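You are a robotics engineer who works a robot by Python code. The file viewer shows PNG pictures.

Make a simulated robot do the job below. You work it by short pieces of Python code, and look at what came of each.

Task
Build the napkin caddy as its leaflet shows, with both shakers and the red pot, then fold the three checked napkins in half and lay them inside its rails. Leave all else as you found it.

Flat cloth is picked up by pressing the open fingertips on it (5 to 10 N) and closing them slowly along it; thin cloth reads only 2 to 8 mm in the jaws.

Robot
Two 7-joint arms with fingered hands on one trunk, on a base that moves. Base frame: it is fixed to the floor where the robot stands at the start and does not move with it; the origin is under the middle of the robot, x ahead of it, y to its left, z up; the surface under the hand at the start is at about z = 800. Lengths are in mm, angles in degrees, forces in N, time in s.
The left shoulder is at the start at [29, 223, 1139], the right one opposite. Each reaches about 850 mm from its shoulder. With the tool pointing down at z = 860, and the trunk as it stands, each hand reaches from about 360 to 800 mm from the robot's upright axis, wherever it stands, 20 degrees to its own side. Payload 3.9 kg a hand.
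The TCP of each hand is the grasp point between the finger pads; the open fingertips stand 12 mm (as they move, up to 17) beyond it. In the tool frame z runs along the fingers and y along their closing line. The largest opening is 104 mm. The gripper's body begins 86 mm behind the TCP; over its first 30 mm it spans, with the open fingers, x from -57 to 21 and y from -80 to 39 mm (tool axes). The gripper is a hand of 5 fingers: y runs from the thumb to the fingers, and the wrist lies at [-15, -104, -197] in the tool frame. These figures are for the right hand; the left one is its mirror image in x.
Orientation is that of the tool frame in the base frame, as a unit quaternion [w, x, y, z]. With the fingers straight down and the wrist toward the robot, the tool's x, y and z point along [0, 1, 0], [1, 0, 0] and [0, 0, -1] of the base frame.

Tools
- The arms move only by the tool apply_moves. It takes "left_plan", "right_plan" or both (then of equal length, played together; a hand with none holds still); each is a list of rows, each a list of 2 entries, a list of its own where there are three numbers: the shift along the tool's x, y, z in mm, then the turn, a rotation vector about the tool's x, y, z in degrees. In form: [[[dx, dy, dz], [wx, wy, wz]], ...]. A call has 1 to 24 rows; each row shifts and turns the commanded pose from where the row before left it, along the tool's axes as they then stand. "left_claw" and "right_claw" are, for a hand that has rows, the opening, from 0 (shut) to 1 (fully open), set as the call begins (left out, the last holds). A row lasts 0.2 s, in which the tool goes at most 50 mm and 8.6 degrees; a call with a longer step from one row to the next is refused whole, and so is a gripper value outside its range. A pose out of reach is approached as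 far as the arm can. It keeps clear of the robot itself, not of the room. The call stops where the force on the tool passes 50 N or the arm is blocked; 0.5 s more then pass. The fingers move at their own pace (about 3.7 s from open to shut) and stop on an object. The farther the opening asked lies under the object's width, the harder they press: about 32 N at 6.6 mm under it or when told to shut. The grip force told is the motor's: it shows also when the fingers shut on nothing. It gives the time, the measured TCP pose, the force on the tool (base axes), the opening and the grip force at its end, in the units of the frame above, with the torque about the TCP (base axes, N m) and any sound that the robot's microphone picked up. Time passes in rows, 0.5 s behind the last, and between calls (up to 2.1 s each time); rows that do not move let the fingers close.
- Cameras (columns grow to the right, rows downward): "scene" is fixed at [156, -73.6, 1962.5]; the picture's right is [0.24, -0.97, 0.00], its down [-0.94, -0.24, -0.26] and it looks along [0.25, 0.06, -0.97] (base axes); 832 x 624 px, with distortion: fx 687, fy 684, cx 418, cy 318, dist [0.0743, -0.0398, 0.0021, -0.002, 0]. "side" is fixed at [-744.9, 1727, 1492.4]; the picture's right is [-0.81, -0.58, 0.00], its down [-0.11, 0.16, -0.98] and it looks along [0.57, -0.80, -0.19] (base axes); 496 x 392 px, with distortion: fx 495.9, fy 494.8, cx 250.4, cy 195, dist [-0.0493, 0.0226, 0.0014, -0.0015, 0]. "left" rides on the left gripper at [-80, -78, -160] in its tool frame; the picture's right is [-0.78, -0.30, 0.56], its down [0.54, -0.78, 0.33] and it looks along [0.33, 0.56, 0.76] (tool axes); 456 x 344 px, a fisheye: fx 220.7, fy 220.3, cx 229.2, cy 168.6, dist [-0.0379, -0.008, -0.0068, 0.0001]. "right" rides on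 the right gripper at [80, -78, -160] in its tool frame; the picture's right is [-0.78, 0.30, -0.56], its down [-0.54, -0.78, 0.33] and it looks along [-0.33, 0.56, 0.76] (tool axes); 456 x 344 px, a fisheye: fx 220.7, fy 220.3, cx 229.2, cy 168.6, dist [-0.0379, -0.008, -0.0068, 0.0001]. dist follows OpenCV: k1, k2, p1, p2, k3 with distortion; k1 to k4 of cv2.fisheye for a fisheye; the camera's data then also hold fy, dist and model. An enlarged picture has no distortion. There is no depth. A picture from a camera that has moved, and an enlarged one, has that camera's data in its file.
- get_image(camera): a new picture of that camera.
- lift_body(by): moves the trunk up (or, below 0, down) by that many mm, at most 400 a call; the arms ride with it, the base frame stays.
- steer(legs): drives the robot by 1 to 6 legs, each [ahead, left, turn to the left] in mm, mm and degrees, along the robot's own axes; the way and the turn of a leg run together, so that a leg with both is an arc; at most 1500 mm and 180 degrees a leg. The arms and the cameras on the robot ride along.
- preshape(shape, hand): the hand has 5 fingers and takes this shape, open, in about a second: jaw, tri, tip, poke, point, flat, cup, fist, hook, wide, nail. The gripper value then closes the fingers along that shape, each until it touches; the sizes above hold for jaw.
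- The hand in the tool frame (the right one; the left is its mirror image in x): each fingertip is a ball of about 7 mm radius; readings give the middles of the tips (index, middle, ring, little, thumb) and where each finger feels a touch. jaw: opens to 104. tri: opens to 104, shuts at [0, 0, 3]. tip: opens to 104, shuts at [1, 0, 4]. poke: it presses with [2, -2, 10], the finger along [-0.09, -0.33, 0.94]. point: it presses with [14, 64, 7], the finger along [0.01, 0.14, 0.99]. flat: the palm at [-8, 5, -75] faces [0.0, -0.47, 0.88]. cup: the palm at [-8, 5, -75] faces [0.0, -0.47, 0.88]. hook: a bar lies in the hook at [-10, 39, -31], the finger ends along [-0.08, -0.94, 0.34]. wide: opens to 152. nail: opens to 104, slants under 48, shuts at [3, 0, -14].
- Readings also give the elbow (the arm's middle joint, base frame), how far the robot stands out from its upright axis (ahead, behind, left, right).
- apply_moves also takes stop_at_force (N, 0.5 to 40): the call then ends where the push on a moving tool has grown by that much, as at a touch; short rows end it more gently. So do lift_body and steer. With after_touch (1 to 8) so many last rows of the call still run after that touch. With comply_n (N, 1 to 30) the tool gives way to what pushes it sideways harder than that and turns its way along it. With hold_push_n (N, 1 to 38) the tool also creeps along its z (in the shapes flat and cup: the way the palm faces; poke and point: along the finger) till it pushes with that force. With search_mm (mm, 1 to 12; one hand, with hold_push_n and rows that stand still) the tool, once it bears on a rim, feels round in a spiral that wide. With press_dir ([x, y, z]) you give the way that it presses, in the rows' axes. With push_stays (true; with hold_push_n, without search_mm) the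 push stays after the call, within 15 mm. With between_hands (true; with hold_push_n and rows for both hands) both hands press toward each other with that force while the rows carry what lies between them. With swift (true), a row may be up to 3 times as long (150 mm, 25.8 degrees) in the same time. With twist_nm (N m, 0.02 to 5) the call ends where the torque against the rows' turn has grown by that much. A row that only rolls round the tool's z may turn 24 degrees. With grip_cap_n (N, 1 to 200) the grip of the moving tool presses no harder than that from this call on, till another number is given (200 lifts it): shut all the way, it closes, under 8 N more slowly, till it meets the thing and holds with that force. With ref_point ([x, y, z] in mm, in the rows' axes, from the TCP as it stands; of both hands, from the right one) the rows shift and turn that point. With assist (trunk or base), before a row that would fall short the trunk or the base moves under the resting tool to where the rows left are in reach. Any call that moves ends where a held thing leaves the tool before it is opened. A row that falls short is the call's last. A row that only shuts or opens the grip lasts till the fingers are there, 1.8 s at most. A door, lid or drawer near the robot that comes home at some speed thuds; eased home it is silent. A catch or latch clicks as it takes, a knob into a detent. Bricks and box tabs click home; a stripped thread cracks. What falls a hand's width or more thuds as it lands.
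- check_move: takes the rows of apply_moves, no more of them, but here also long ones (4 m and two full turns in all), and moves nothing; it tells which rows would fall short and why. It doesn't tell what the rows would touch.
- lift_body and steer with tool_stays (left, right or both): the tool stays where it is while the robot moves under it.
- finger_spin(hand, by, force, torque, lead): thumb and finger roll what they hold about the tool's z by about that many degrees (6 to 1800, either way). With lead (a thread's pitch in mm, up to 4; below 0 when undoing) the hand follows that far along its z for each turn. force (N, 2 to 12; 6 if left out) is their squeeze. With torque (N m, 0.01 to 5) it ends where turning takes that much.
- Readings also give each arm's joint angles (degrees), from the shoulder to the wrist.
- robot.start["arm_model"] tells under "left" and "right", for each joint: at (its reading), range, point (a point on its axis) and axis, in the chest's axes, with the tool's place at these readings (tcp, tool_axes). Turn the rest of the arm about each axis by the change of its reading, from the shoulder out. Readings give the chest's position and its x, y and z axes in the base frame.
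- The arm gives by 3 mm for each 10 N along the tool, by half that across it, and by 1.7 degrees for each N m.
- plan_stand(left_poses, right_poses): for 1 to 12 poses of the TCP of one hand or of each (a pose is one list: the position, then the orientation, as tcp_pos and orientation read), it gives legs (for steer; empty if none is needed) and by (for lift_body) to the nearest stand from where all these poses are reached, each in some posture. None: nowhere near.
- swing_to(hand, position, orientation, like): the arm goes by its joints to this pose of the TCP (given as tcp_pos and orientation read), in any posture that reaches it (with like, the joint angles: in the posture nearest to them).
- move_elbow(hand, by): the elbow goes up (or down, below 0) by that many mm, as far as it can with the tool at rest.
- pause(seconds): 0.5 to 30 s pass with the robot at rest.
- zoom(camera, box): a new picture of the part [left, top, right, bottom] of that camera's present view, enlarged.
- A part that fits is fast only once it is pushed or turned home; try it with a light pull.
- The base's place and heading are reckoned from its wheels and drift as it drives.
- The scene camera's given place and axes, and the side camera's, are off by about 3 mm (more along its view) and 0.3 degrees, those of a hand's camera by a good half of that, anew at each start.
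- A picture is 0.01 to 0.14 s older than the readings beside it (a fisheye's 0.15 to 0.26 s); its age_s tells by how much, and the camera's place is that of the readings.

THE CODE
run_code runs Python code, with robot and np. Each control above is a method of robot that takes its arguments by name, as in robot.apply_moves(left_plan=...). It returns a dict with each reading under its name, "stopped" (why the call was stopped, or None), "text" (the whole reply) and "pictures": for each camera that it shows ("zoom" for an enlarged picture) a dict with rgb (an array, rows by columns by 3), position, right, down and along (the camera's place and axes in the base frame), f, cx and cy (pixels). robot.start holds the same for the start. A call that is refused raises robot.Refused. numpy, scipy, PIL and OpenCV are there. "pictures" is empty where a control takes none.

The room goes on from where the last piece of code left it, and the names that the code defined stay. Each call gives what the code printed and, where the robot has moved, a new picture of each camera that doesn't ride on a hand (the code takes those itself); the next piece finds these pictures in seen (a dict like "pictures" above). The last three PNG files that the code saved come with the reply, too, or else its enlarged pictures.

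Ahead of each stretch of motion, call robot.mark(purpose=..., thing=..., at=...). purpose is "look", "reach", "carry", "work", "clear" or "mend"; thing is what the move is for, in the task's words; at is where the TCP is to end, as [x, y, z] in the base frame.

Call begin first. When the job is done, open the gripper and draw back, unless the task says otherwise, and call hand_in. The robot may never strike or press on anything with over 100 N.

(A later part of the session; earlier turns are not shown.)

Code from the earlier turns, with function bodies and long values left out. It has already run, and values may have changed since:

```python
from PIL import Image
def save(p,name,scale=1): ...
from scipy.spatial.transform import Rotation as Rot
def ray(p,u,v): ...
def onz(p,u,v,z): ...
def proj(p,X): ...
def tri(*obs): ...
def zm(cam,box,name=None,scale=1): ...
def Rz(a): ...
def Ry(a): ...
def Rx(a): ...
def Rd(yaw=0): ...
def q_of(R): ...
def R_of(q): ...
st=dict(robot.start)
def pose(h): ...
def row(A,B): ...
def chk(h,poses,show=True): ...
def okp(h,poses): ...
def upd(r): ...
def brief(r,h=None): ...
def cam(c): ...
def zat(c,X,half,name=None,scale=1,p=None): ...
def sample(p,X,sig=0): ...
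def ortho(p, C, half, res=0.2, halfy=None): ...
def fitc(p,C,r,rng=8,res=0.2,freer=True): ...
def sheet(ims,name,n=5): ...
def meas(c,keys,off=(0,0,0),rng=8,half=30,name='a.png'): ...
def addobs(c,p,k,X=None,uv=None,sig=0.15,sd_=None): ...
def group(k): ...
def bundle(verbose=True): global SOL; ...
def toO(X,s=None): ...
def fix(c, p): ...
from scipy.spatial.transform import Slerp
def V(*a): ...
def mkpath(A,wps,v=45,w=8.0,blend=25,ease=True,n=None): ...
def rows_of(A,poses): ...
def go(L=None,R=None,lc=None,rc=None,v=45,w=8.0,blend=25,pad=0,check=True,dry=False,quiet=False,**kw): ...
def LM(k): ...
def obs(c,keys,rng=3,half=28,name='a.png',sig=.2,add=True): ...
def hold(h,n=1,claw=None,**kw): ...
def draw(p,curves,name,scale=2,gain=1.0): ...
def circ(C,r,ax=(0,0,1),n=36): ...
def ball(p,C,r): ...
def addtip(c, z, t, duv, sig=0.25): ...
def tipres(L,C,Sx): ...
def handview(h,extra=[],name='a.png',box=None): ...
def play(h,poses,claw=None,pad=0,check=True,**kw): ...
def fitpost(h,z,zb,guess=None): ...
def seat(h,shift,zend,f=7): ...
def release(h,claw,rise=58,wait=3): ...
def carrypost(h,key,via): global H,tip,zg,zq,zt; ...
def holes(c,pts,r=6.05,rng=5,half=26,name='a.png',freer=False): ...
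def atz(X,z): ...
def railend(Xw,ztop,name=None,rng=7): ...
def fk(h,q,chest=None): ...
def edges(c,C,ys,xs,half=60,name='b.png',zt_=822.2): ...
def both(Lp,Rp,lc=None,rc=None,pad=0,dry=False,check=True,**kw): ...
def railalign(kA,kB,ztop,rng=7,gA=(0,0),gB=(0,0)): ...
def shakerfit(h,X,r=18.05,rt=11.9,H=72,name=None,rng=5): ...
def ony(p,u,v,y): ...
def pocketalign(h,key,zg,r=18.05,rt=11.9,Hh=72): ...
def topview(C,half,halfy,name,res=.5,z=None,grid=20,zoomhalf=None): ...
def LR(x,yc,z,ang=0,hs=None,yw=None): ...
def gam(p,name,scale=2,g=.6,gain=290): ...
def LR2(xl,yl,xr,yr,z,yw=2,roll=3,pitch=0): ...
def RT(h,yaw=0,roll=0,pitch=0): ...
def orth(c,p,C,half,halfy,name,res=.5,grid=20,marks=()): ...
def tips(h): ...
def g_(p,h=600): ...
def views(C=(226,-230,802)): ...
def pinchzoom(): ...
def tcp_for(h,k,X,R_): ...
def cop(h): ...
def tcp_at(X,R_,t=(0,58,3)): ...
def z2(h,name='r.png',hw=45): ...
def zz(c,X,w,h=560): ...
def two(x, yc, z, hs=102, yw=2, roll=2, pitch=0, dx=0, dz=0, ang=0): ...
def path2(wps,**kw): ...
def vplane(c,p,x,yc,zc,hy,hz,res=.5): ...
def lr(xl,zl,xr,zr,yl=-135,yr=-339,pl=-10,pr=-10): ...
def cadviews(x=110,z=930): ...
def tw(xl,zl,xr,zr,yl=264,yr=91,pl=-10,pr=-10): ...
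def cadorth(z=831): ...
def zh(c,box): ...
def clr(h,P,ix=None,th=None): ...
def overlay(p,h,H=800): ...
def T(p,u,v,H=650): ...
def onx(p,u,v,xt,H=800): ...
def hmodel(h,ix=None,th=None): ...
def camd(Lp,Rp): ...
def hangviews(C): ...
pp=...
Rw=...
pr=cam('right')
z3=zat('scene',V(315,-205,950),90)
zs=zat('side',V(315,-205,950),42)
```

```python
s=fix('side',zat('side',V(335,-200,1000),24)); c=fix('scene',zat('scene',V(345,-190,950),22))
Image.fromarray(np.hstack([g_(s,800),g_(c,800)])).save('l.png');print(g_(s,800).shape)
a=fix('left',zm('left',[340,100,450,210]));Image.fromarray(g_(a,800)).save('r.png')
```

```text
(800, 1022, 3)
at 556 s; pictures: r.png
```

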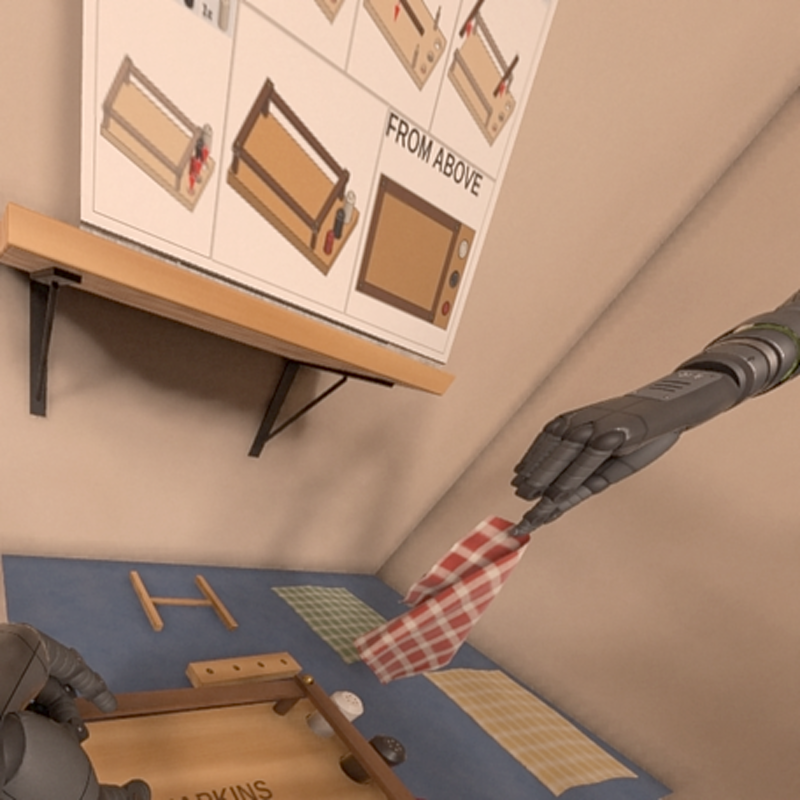

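```python
Image.fromarray(np.hstack([g_(s,750),g_(c,750)])).save('c.png')
a=fix('left',zm('left',[385,175,435,225]));Image.fromarray(g_(a,800)).save('r2.png')
```

```text
at 556 s; pictures: c.png, r2.png
```

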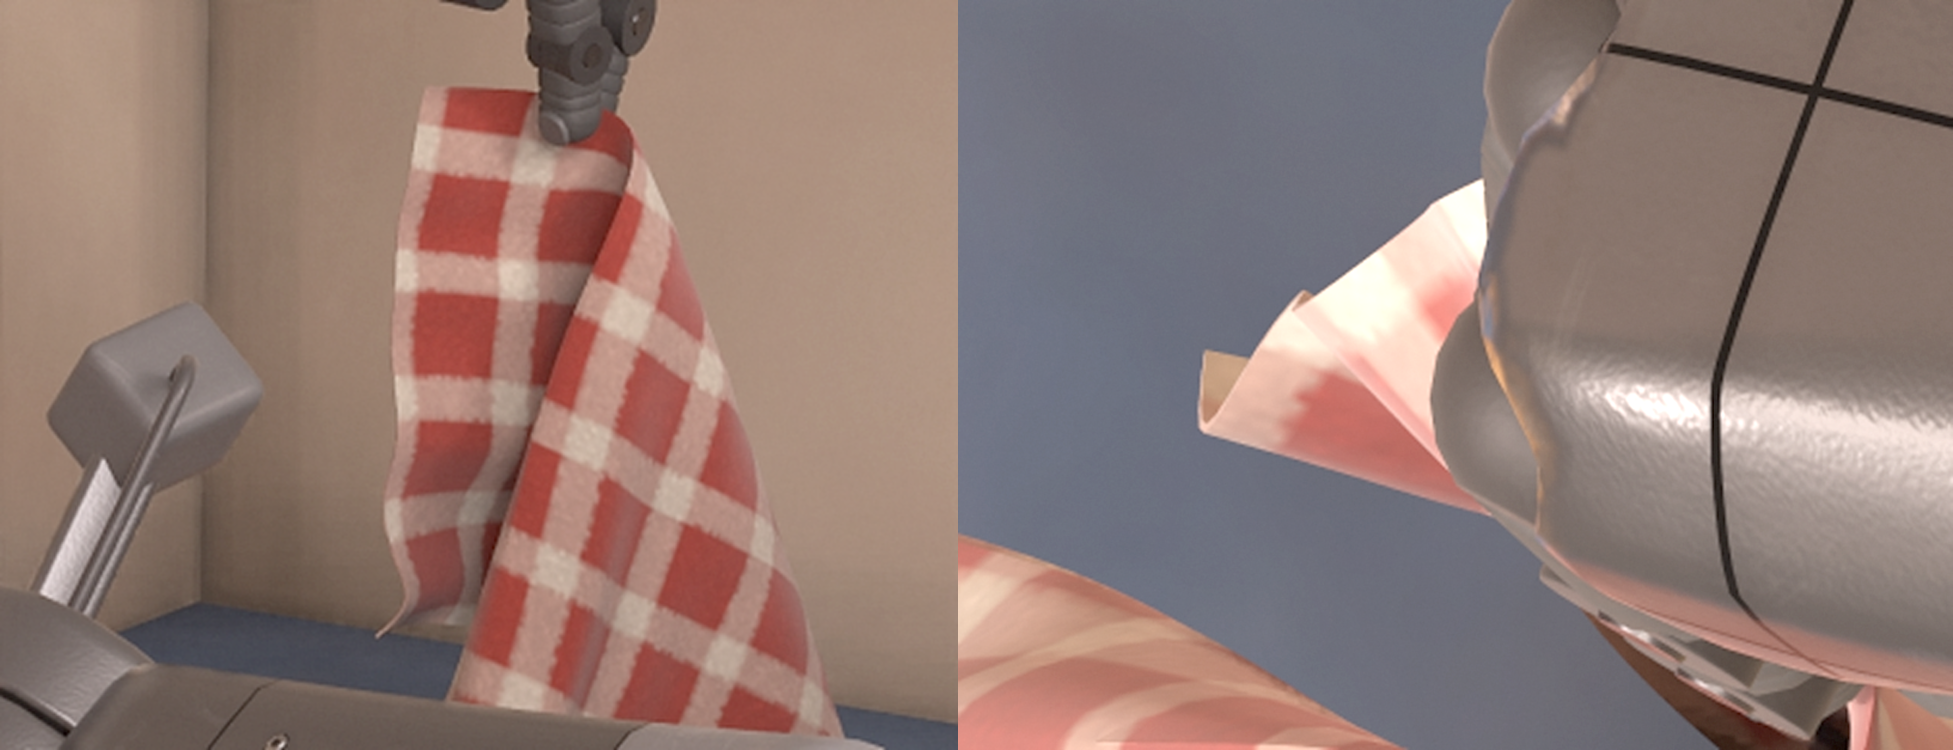

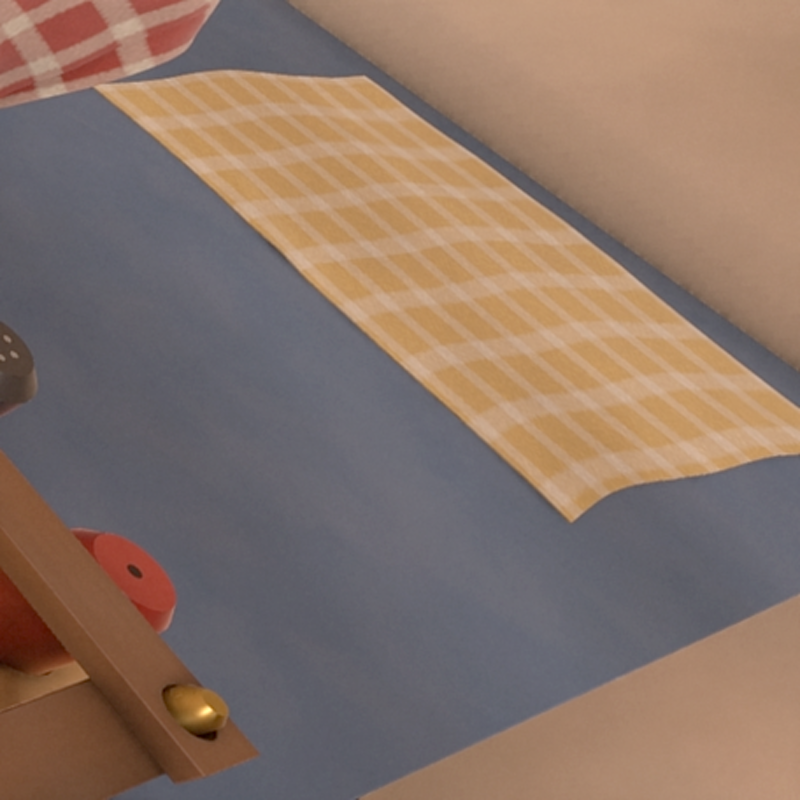

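```python
a=fix('left',zm('left',[365,135,415,185])); c=fix('scene',zat('scene',V(300,-175,930),55))
Image.fromarray(np.hstack([g_(a,800),g_(c,800)])).save('c.png');print(g_(c,800).shape)
```

```text
(800, 1061, 3)
at 556 s; pictures: c.png
```

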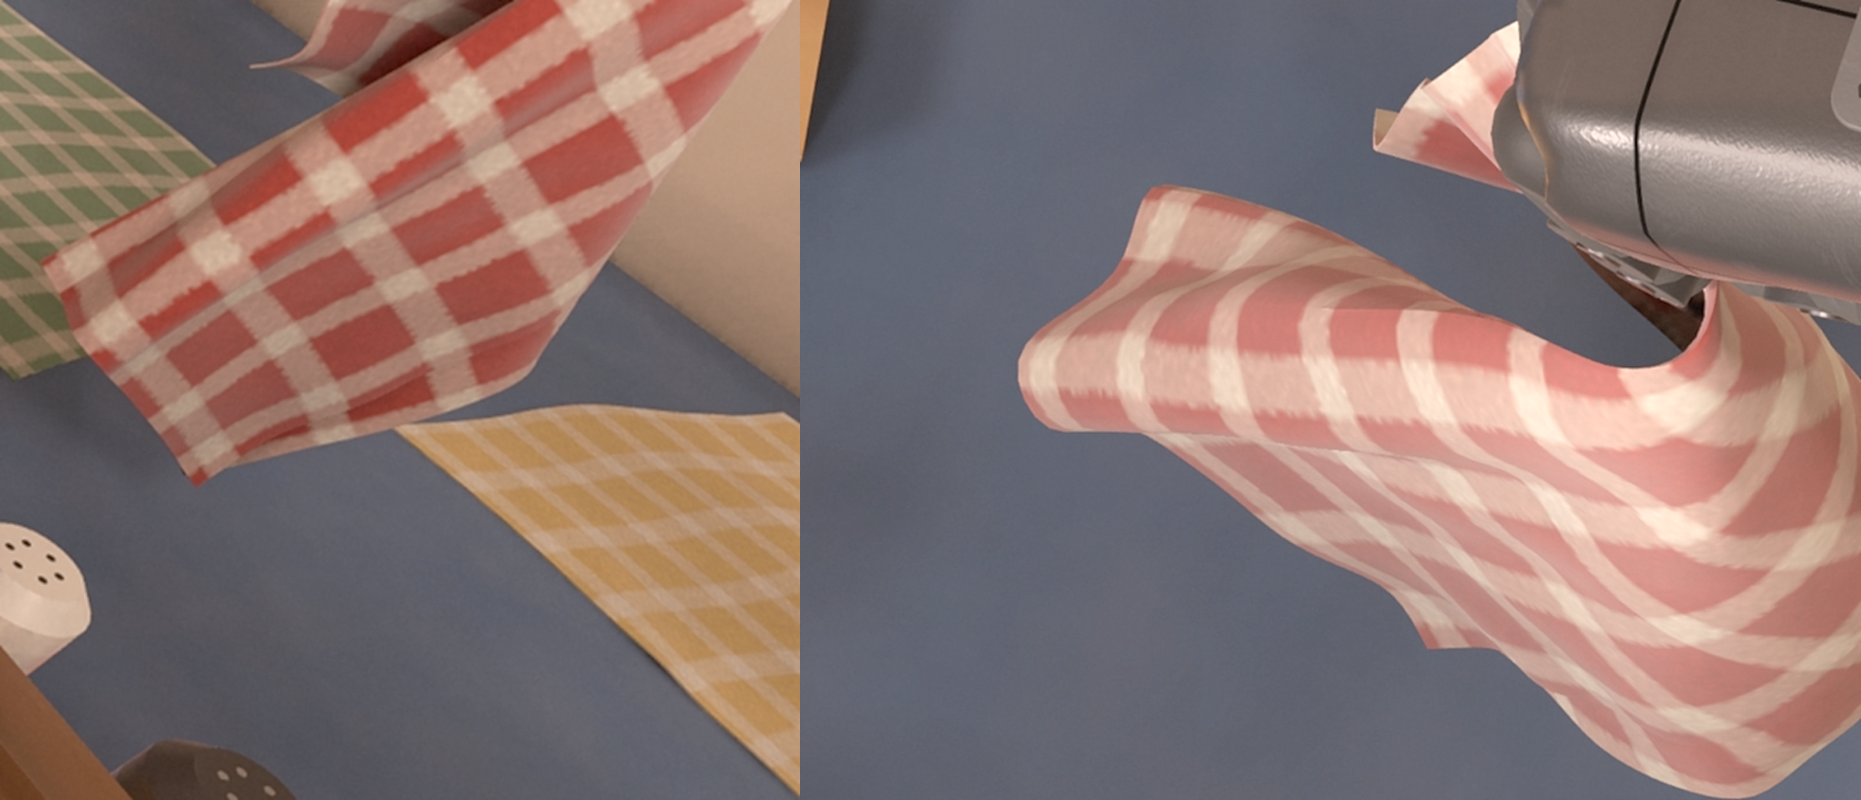

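```python
Pr=pose('right')[0]
for nm,(u1,v1),(u2,v2) in [('t7 s97',(115,322),(242,368)),('t37 s97',(218,253),(330,372)),('t67 s97',(332,182),(425,372)),('t7 s127',(85,255),(358,235)),('t37 s127',(192,195),(440,250)),('t7 s138',(48,265),(352,190)),('corner',(198,485),(630,648)),('t37 s37',(283,350),(575,550))]:
    X,e=tri(T(a,u1,v1,800),T(c,u2,v2,800));print(nm,X,e,(X-Pr).round(0))
```

```text
t7 s97 [ 301.8 -136.5  886.8] [1.5, 1.5] [ -14.   69. -184.]
t37 s97 [ 301.2 -148.5  913.3] [1.3, 1.3] [ -15.   57. -157.]
t67 s97 [ 300.5 -161.1  939.6] [1.9, 1.9] [ -16.   44. -131.]
t7 s127 [ 327.8 -149.7  888.8] [0.9, 0.9] [  12.   56. -182.]
t37 s127 [ 324.  -161.1  915.3] [1.3, 1.3] [   8.   44. -155.]
t7 s138 [ 334.8 -148.3  880. ] [2.4, 2.4] [  19.   57. -190.]
corner [ 279.3 -213.5  831.5] [1.5, 1.5] [ -37.   -8. -239.]
t37 s37 [ 286.9 -194.9  885.8] [1.1, 1.1] [ -29.   10. -185.]
at 556 s; pictures: none, as the robot has not moved
```

```python
PR=V(195,10,1200); RR=RT('right',82,0,0)
RLp=RT('left',-22,60,0); rel=V(-5,36,-166); nrm=-RLp[:,2]; print(nrm)
Rw=[(V(295,-170,1150),RR),(PR+V(20,-40,0),RR),(PR,RR)]
Lw=[(V(185,230,1030),RT('left',-12,55,0)),(PR+rel+60*nrm,RLp)]
A=mkpath(pose('left'),Lw+[(PR+rel,RLp)],n=12);B=mkpath(pose('right'),Rw,n=12)
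print([camd(a,b) for a,b in zip(A,B)])
go(L=Lw+[(PR+rel,RLp)],R=Rw,dry=True,v=28)
```

```text
[0.32 0.8  0.5 ]
[661.0, 637.0, 613.0, 582.0, 541.0, 496.0, 452.0, 410.0, 371.0, 335.0, 303.0, 289.0]
CHECK 13 every row is in reach
left fingertips at the last pose, as now bent (base frame): [[218.0, 31.0, 1032.0], [204.0, 90.0, 1050.0], [207.0, 105.0, 1041.0], [210.0, 116.0, 1033.0], [161.0, 55.0, 1033.0]]
right fingertips at the last pose, as now bent (base frame): [[192.0, 11.0, 1197.0], [201.0, 7.0, 1259.0], [217.0, 1.0, 1266.0], [229.0, 0.0, 1271.0], [196.0, -1.0, 1196.0]]
at 556 s; pictures: scene, side
```

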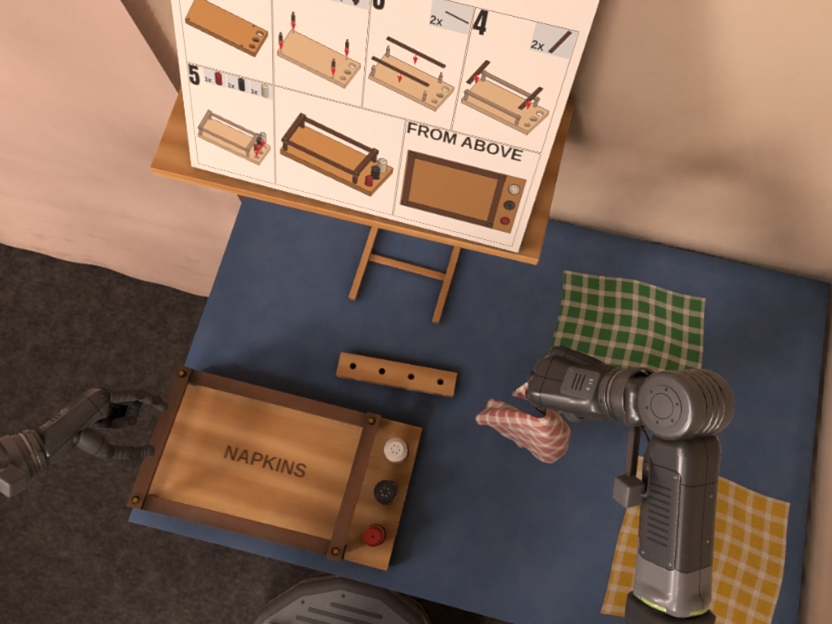

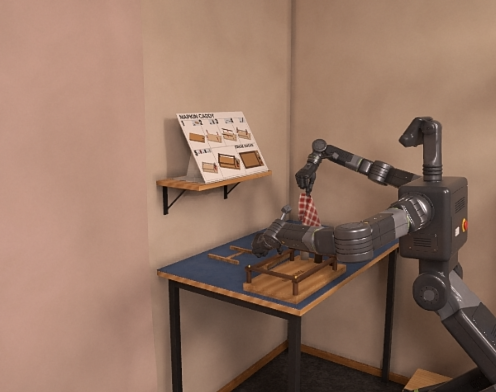

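```python
robot.mark(purpose='reach',thing='red checked napkin',at=[float(x) for x in PR+rel])
Lw=[(V(190,230,1040),RT('left',-12,55,0)),(PR+rel+66*nrm,RLp)]
r=go(L=Lw,R=Rw,lc=.62,v=24,pad=5)
a=fix('left',zm('left',[200,110,340,250])); s=fix('side',zat('side',PR+rel+V(0,0,30),36)); c=fix('scene',zat('scene',PR+rel,60)); b=fix('right',zm('right',[110,170,240,300]))
Image.fromarray(np.hstack([g_(a,750),g_(s,750)])).save('c.png');Image.fromarray(np.hstack([g_(b,750),g_(c,750)])).save('r.png')
```

```text
left pos [212.1, 99.2, 1067.4] F [0.4, -0.5, 0.6] T [0.12, 0.04, -0.02] open 64.4 grip 0.0 q [80.5, 51.7, -67.0, 93.1, 123.8, -48.2, 25.8] elbow [-65.0, 470.0, 1091.0]
right pos [193.8, 9.7, 1200.3] F [0.3, -0.1, -0.1] T [0.05, 0.03, 0.02] open 0.0 grip 7.3 q [111.1, 16.8, -66.2, 67.3, 110.7, -88.0, -21.6] elbow [33.0, -298.0, 1235.0]
t 559.7 stopped None base [-302.7, 1.6, 0.8] chest [-310.4, -0.4, 1136.6]
  > left joints allow a turn about the tool's z of: [110.0, -130.0]
  > right joints allow a turn about the tool's z of: [150.0, -40.0]
at 562 s; pictures: scene, side, c.png, r.png
```

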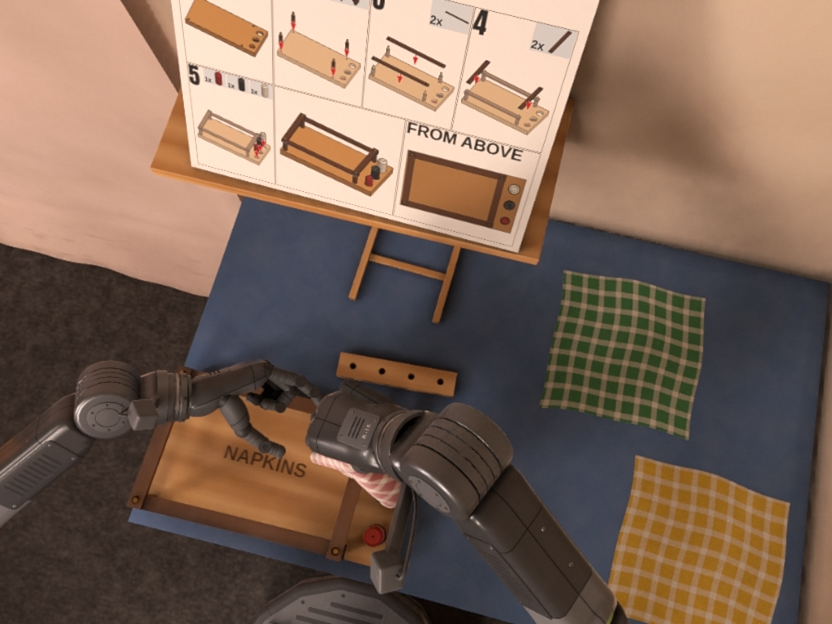

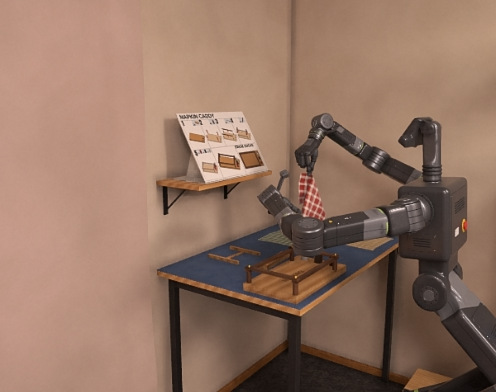

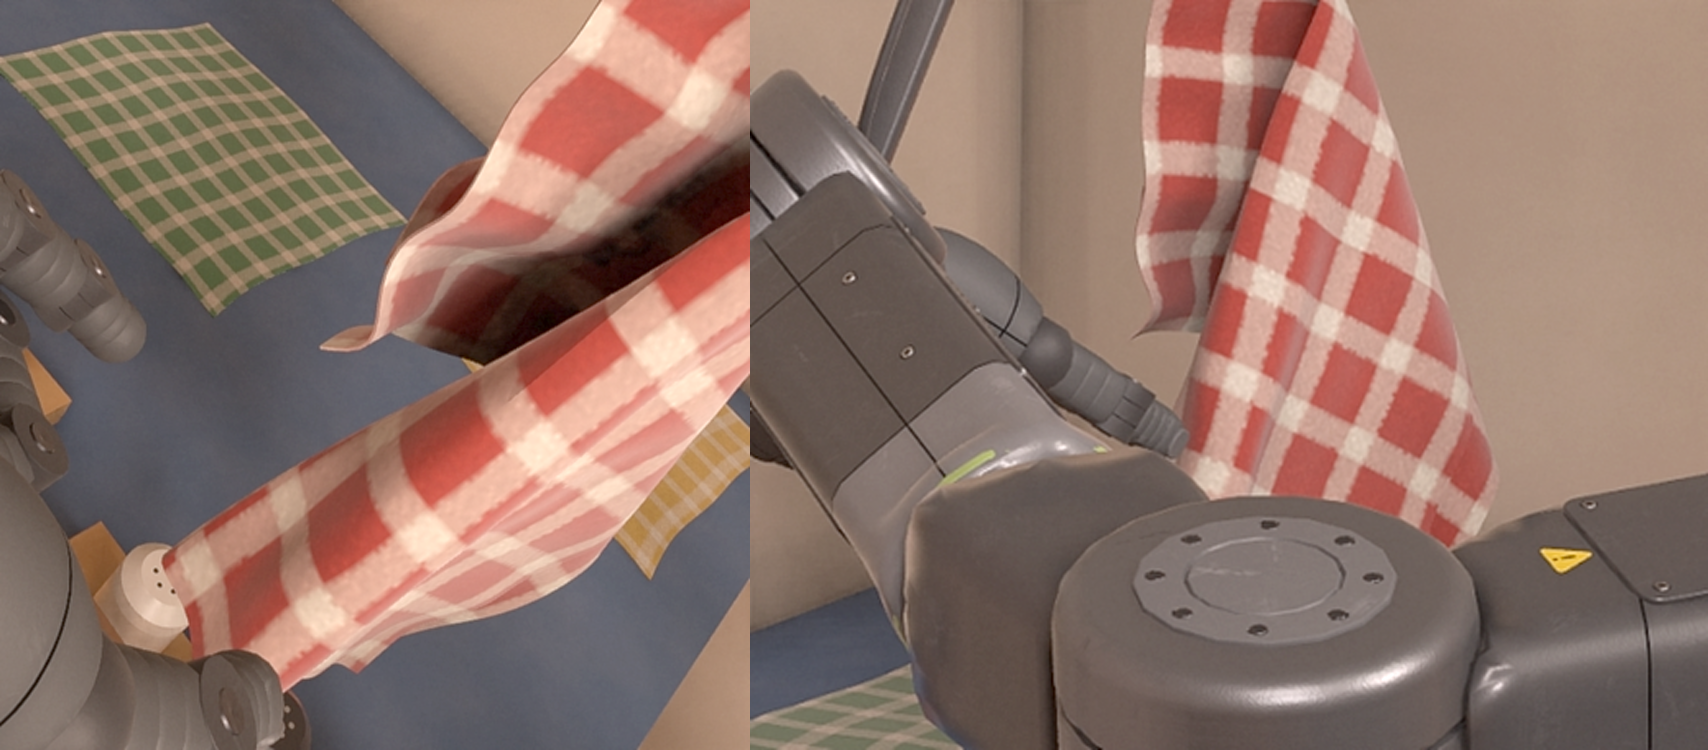

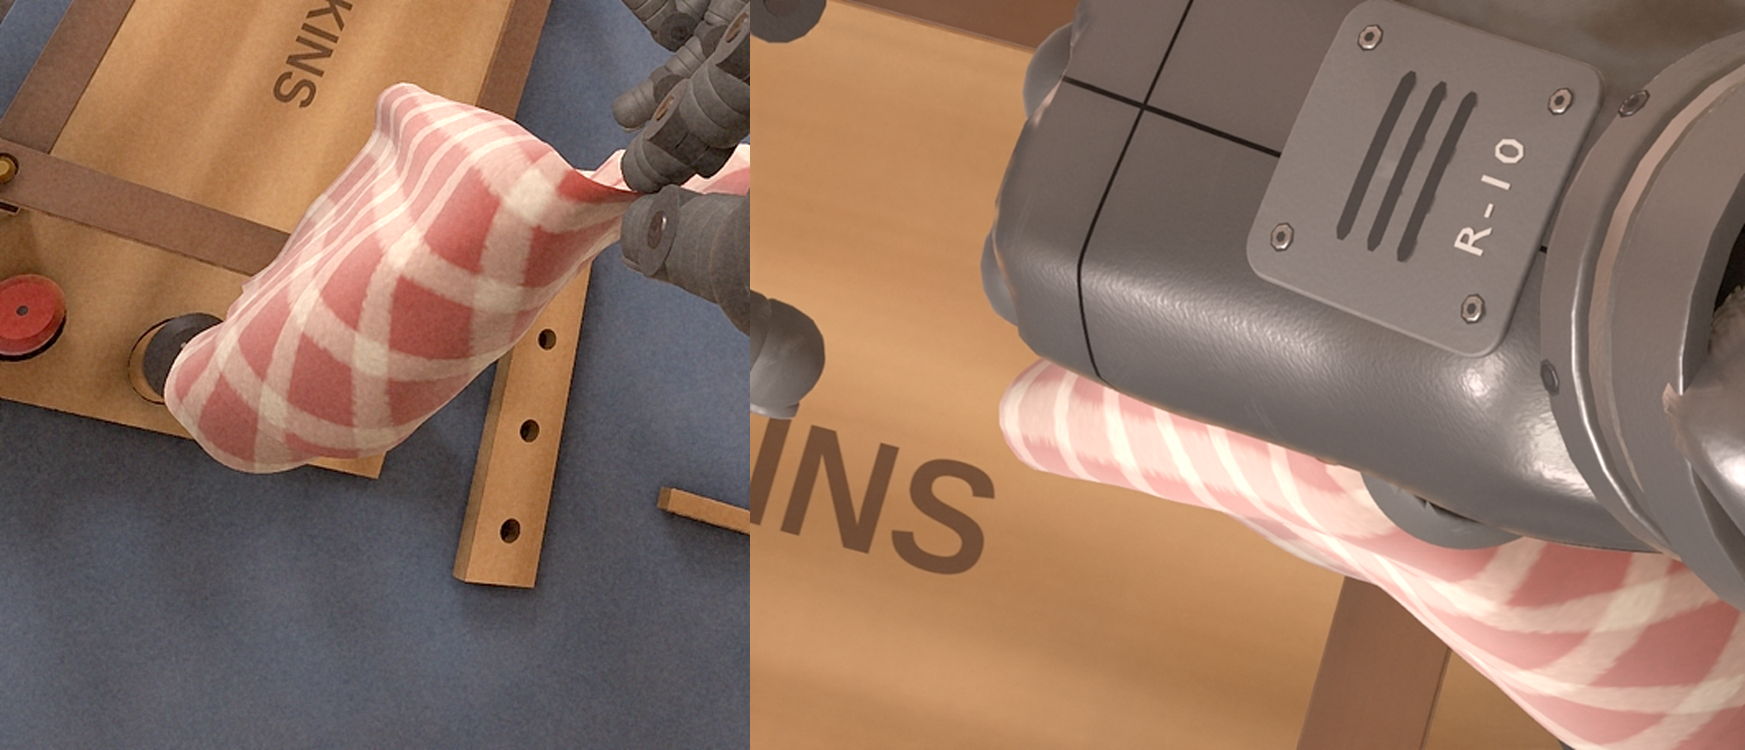

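```python
Pr=pose('right')[0]; sc=750/a['rgb'].shape[0]
for nm,d in [('t37 s97',(-15,57,-157)),('t67 s97',(-16,44,-131)),('t7 s127',(12,56,-182)),('t37 s127',(8,44,-155))]:
    print(nm,(proj(a,Pr+V(*d))[0]*sc).round(0))
for nm,(u1,v1),(u2,v2) in [('t37 s97',(322,610),(1085-750,432)),('t67 s97',(425,527),(1145-750,440))]:
    X,e=tri(T(a,u1,v1,750),T(c,u2,v2,750));print(nm,(X-Pr).round(0),e)
X,e=tri(T(a,322,348,750),T(s,1133-750,338,750));print('far right corner',(X-Pr).round(0),e)
X,e=tri(T(a,425,527,750),T(s,1213-750,475,750));print('t67',(X-Pr).round(0),e)
Lg=(Pr+rel,RLp);print([(Lg[0]+RLp@np.array(t)-Pr).round(0) for t in np.array(st['left_fingertips'])[[0,4]]])
```

```text
t37 s97 [307. 605.]
t67 s97 [410. 526.]
t7 s127 [185. 556.]
t37 s127 [280. 494.]
t37 s97 [ -17.   55. -156.] [0.7, 0.7]
t67 s97 [ -17.   42. -130.] [1.1, 1.1]
far right corner [  25.   40. -121.] [1.3, 1.3]
t67 [  -9.   31. -154.] [13.5, 13.5]
[array([  30.,   18., -168.]), array([ -43.,   48., -168.])]
at 562 s; pictures: none, as the robot has not moved
```

```python
rel=V(-7,34,-166)
go(L=[(Pr+rel,RLp)],v=20)
r=hold('left',8,claw=0,grip_cap_n=8)
if st['left_opening']>1: r=hold('left',4,claw=0)
a=fix('left',zm('left',[190,150,310,270])); s=fix('side',zat('side',PR+rel+V(0,0,30),36)); c=fix('scene',zat('scene',PR+rel,40))
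Image.fromarray(np.hstack([g_(a,750),g_(c,750)])).save('c.png')
```

```text
left pos [187.0, 43.8, 1034.1] F [0.4, -0.4, 0.6] T [0.11, 0.03, -0.01] open 64.4 grip 0.1 q [78.6, 49.3, -71.4, 101.3, 114.8, -38.4, 34.3] elbow [-57.0, 461.0, 1080.0]
t 567.1 stopped None base [-302.7, 1.6, 0.8] chest [-310.4, -0.6, 1136.6]
  > left joints allow a turn about the tool's z of: [120.0, -150.0]
left pos [186.5, 43.6, 1034.1] F [0.4, -0.5, 0.6] T [0.09, 0.03, -0.02] open 0.0 grip 7.9 q [78.6, 49.4, -71.4, 101.4, 114.7, -38.3, 34.5] elbow [-57.0, 461.0, 1080.0]
t 572.0 stopped None base [-302.7, 1.6, 0.8] chest [-310.4, -0.6, 1136.6]
  > left joints allow a turn about the tool's z of: [120.0, -150.0]
[[-1.3, 4.0, 4.1], [8.8, -3.1, -57.8], [25.2, -5.1, -64.8], [36.7, -6.3, -71.3], [4.7, -7.2, 2.9]]
at 574 s; pictures: scene, side, c.png
```

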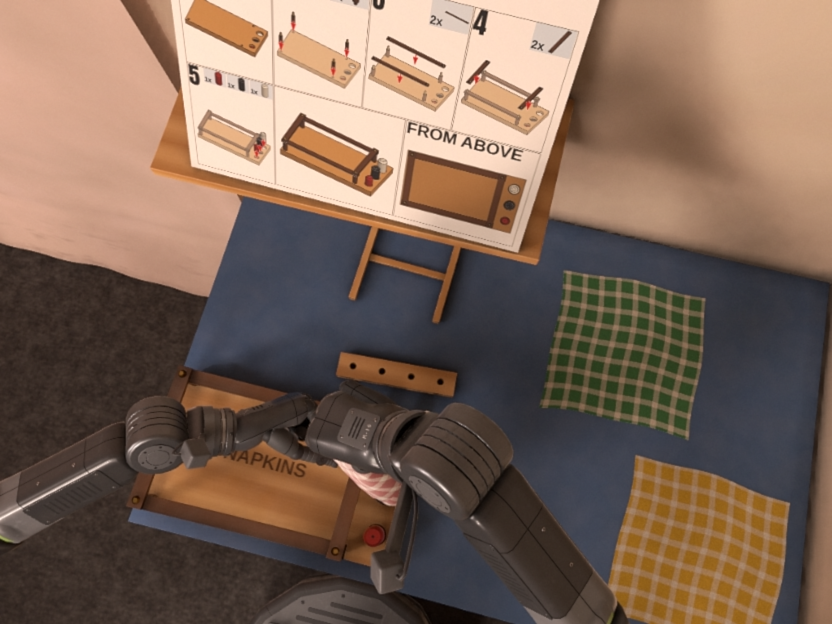

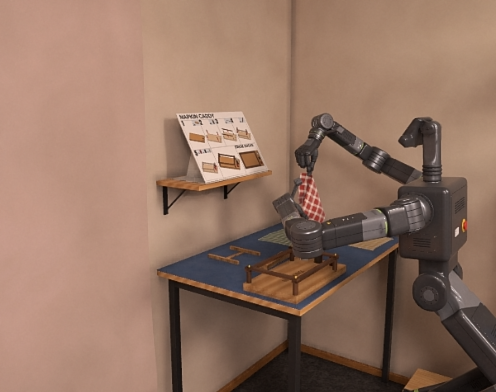

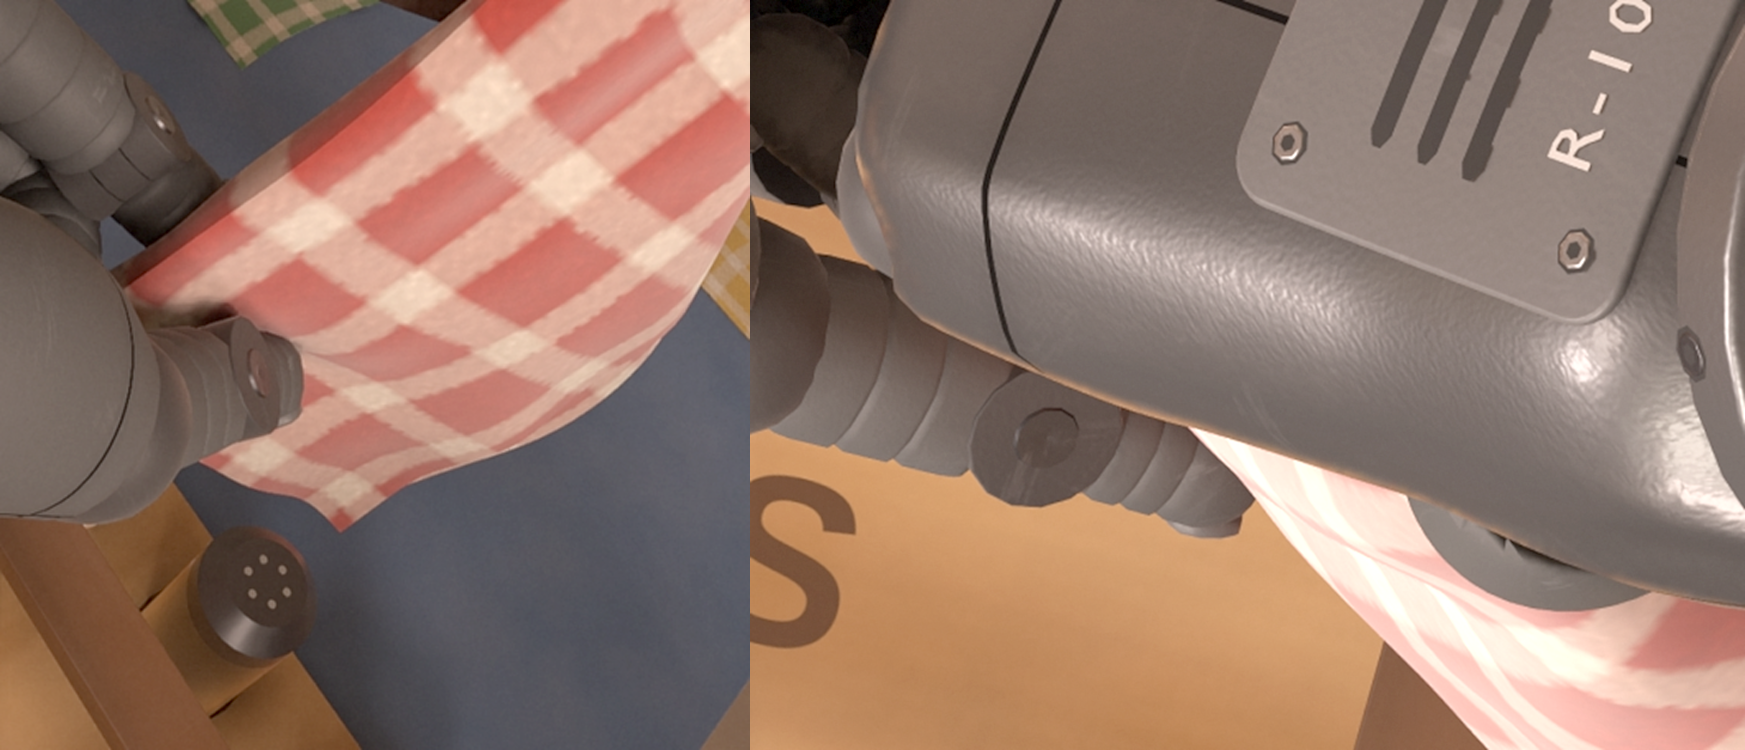

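```python
L0,R0_=pose('left'),pose('right')
Lf,Rf=two(108,177,1030,hs=86,yw=7,roll=4,pitch=-10)
def spread(L0,R0_,Lf,Rf,N):
    m0=(L0[0]+R0_[0])/2;m1=(Lf[0]+Rf[0])/2;d0=L0[0]-R0_[0];d1=Lf[0]-Rf[0];l0,l1=np.linalg.norm(d0),np.linalg.norm(d1)
    ax=Rot.align_vectors([d1/l1],[d0/l0])[0].as_rotvec()
    sl=Slerp([0,1],Rot.from_matrix([L0[1],Lf[1]]));sr=Slerp([0,1],Rot.from_matrix([R0_[1],Rf[1]]))
    w=np.ones(N);w[0]=w[-1]=.5;us=np.cumsum(w)/w.sum();A=[];B=[]
    for u in us:
        u=min(u,1);d=Rot.from_rotvec(ax*u).apply(d0/l0)*(l0+(l1-l0)*u-3*np.sin(np.pi*u));m=m0+(m1-m0)*u
        A.append((m+d/2,sl(u).as_matrix()));B.append((m-d/2,sr(u).as_matrix()))
    return A,B
A,B=spread(L0,R0_,Lf,Rf,16)
print([camd(a,b) for a,b in zip(A,B)],[round(a[0][2]) for a in A])
robot.mark(purpose='carry',thing='red checked napkin',at=[108,177,1030])
r=both(A,B,pad=4)
P=cadviews()
```

```text
[283.0, 275.0, 265.0, 253.0, 241.0, 227.0, 213.0, 197.0, 181.0, 163.0, 145.0, 127.0, 108.0, 88.0, 69.0, 59.0] [1032, 1029, 1026, 1024, 1022, 1021, 1021, 1021, 1021, 1021, 1022, 1024, 1025, 1027, 1029, 1030]
left pos [107.7, 263.1, 1031.1] F [0.5, -1.0, 0.2] T [0.09, 0.1, 0.06] open 0.0 grip 7.9 q [96.2, 79.7, -75.2, 136.2, 67.9, -69.2, 55.1] elbow [-202.0, 542.0, 1144.0]
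right pos [108.5, 90.2, 1029.3] F [-0.2, 0.3, 0.2] T [0.02, 0.01, -0.02] open 0.0 grip 6.9 q [109.3, 8.6, -89.9, 115.8, 57.5, -91.7, 102.6] elbow [45.0, -250.0, 1222.0]
t 579.3 stopped None base [-302.7, 1.6, 0.8] chest [-312.4, 0.6, 1138.1]
  > left joints allow a turn about the tool's z of: [220.0, -110.0]
  > right joints allow a turn about the tool's z of: [90.0, -240.0]
[[-1.3, 4.0, 4.1], [8.8, -3.1, -57.8], [25.2, -5.1, -64.8], [36.7, -6.3, -71.3], [4.5, -6.6, 2.9]] [[2.2, 1.1, 2.5], [-8.0, -2.3, -58.8], [-25.3, -4.5, -66.2], [-38.2, -5.4, -71.5], [-3.7, -9.9, 4.4]]
at 579 s; pictures: scene, side, l.png, r.png
```

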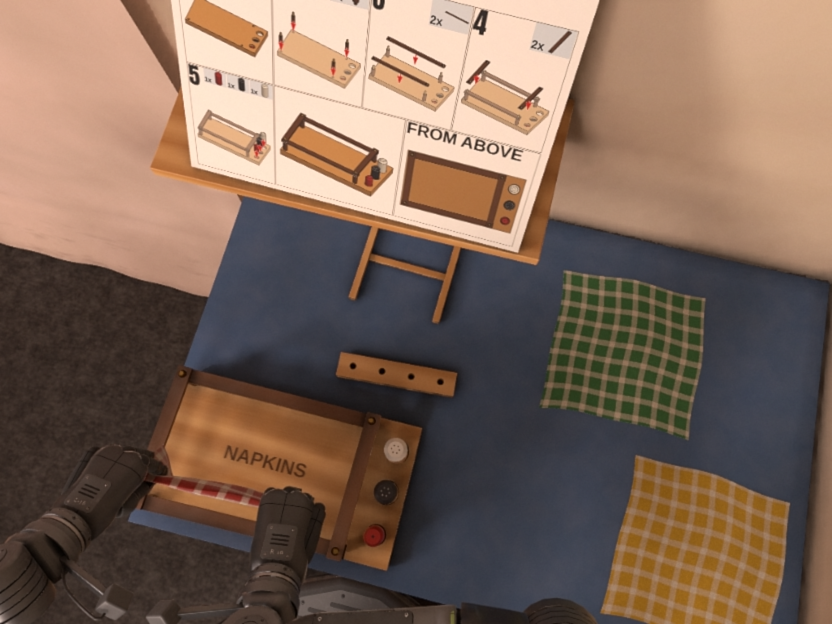

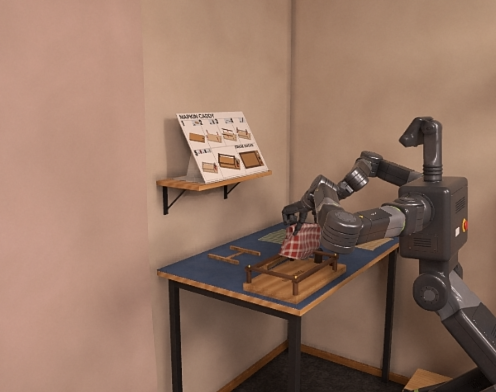

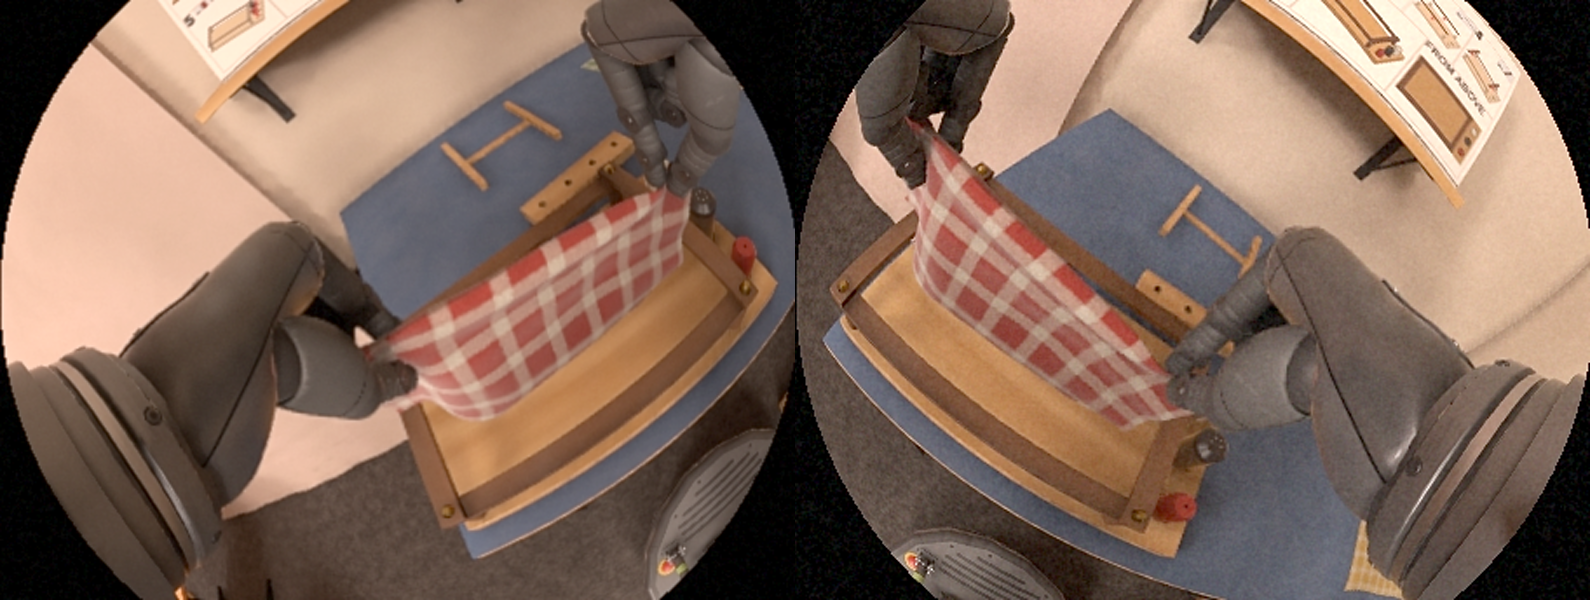

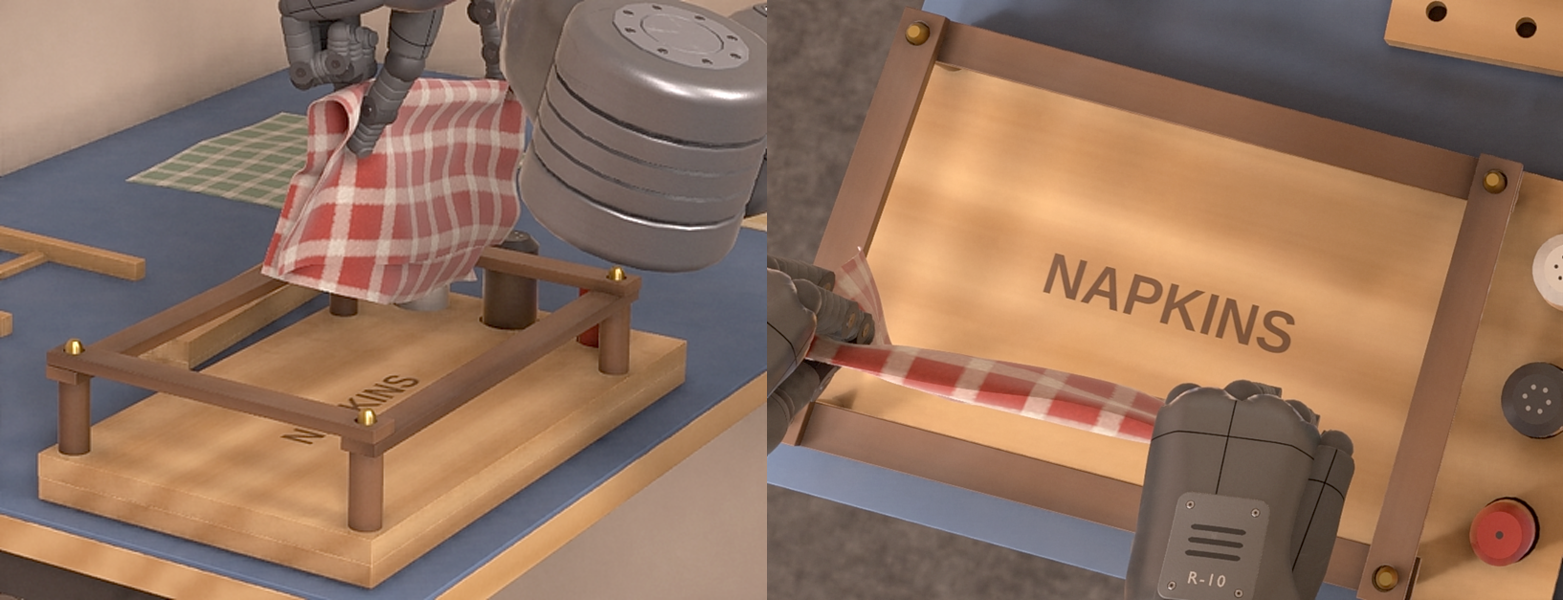

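```python
s=fix('side',zat('side',V(115,190,985),30)); a=fix('left',zm('left',[215,95,405,255])); b=fix('right',zm('right',[50,70,235,255])); c=fix('scene',zat('scene',V(120,270,980),36))
Image.fromarray(np.hstack([g_(s,750),g_(c,750)])).save('c.png');Image.fromarray(np.hstack([g_(a,750),g_(b,750)])).save('r.png');print(g_(s,750).shape)
```

```text
(750, 958, 3)
at 579 s; pictures: c.png, r.png
```

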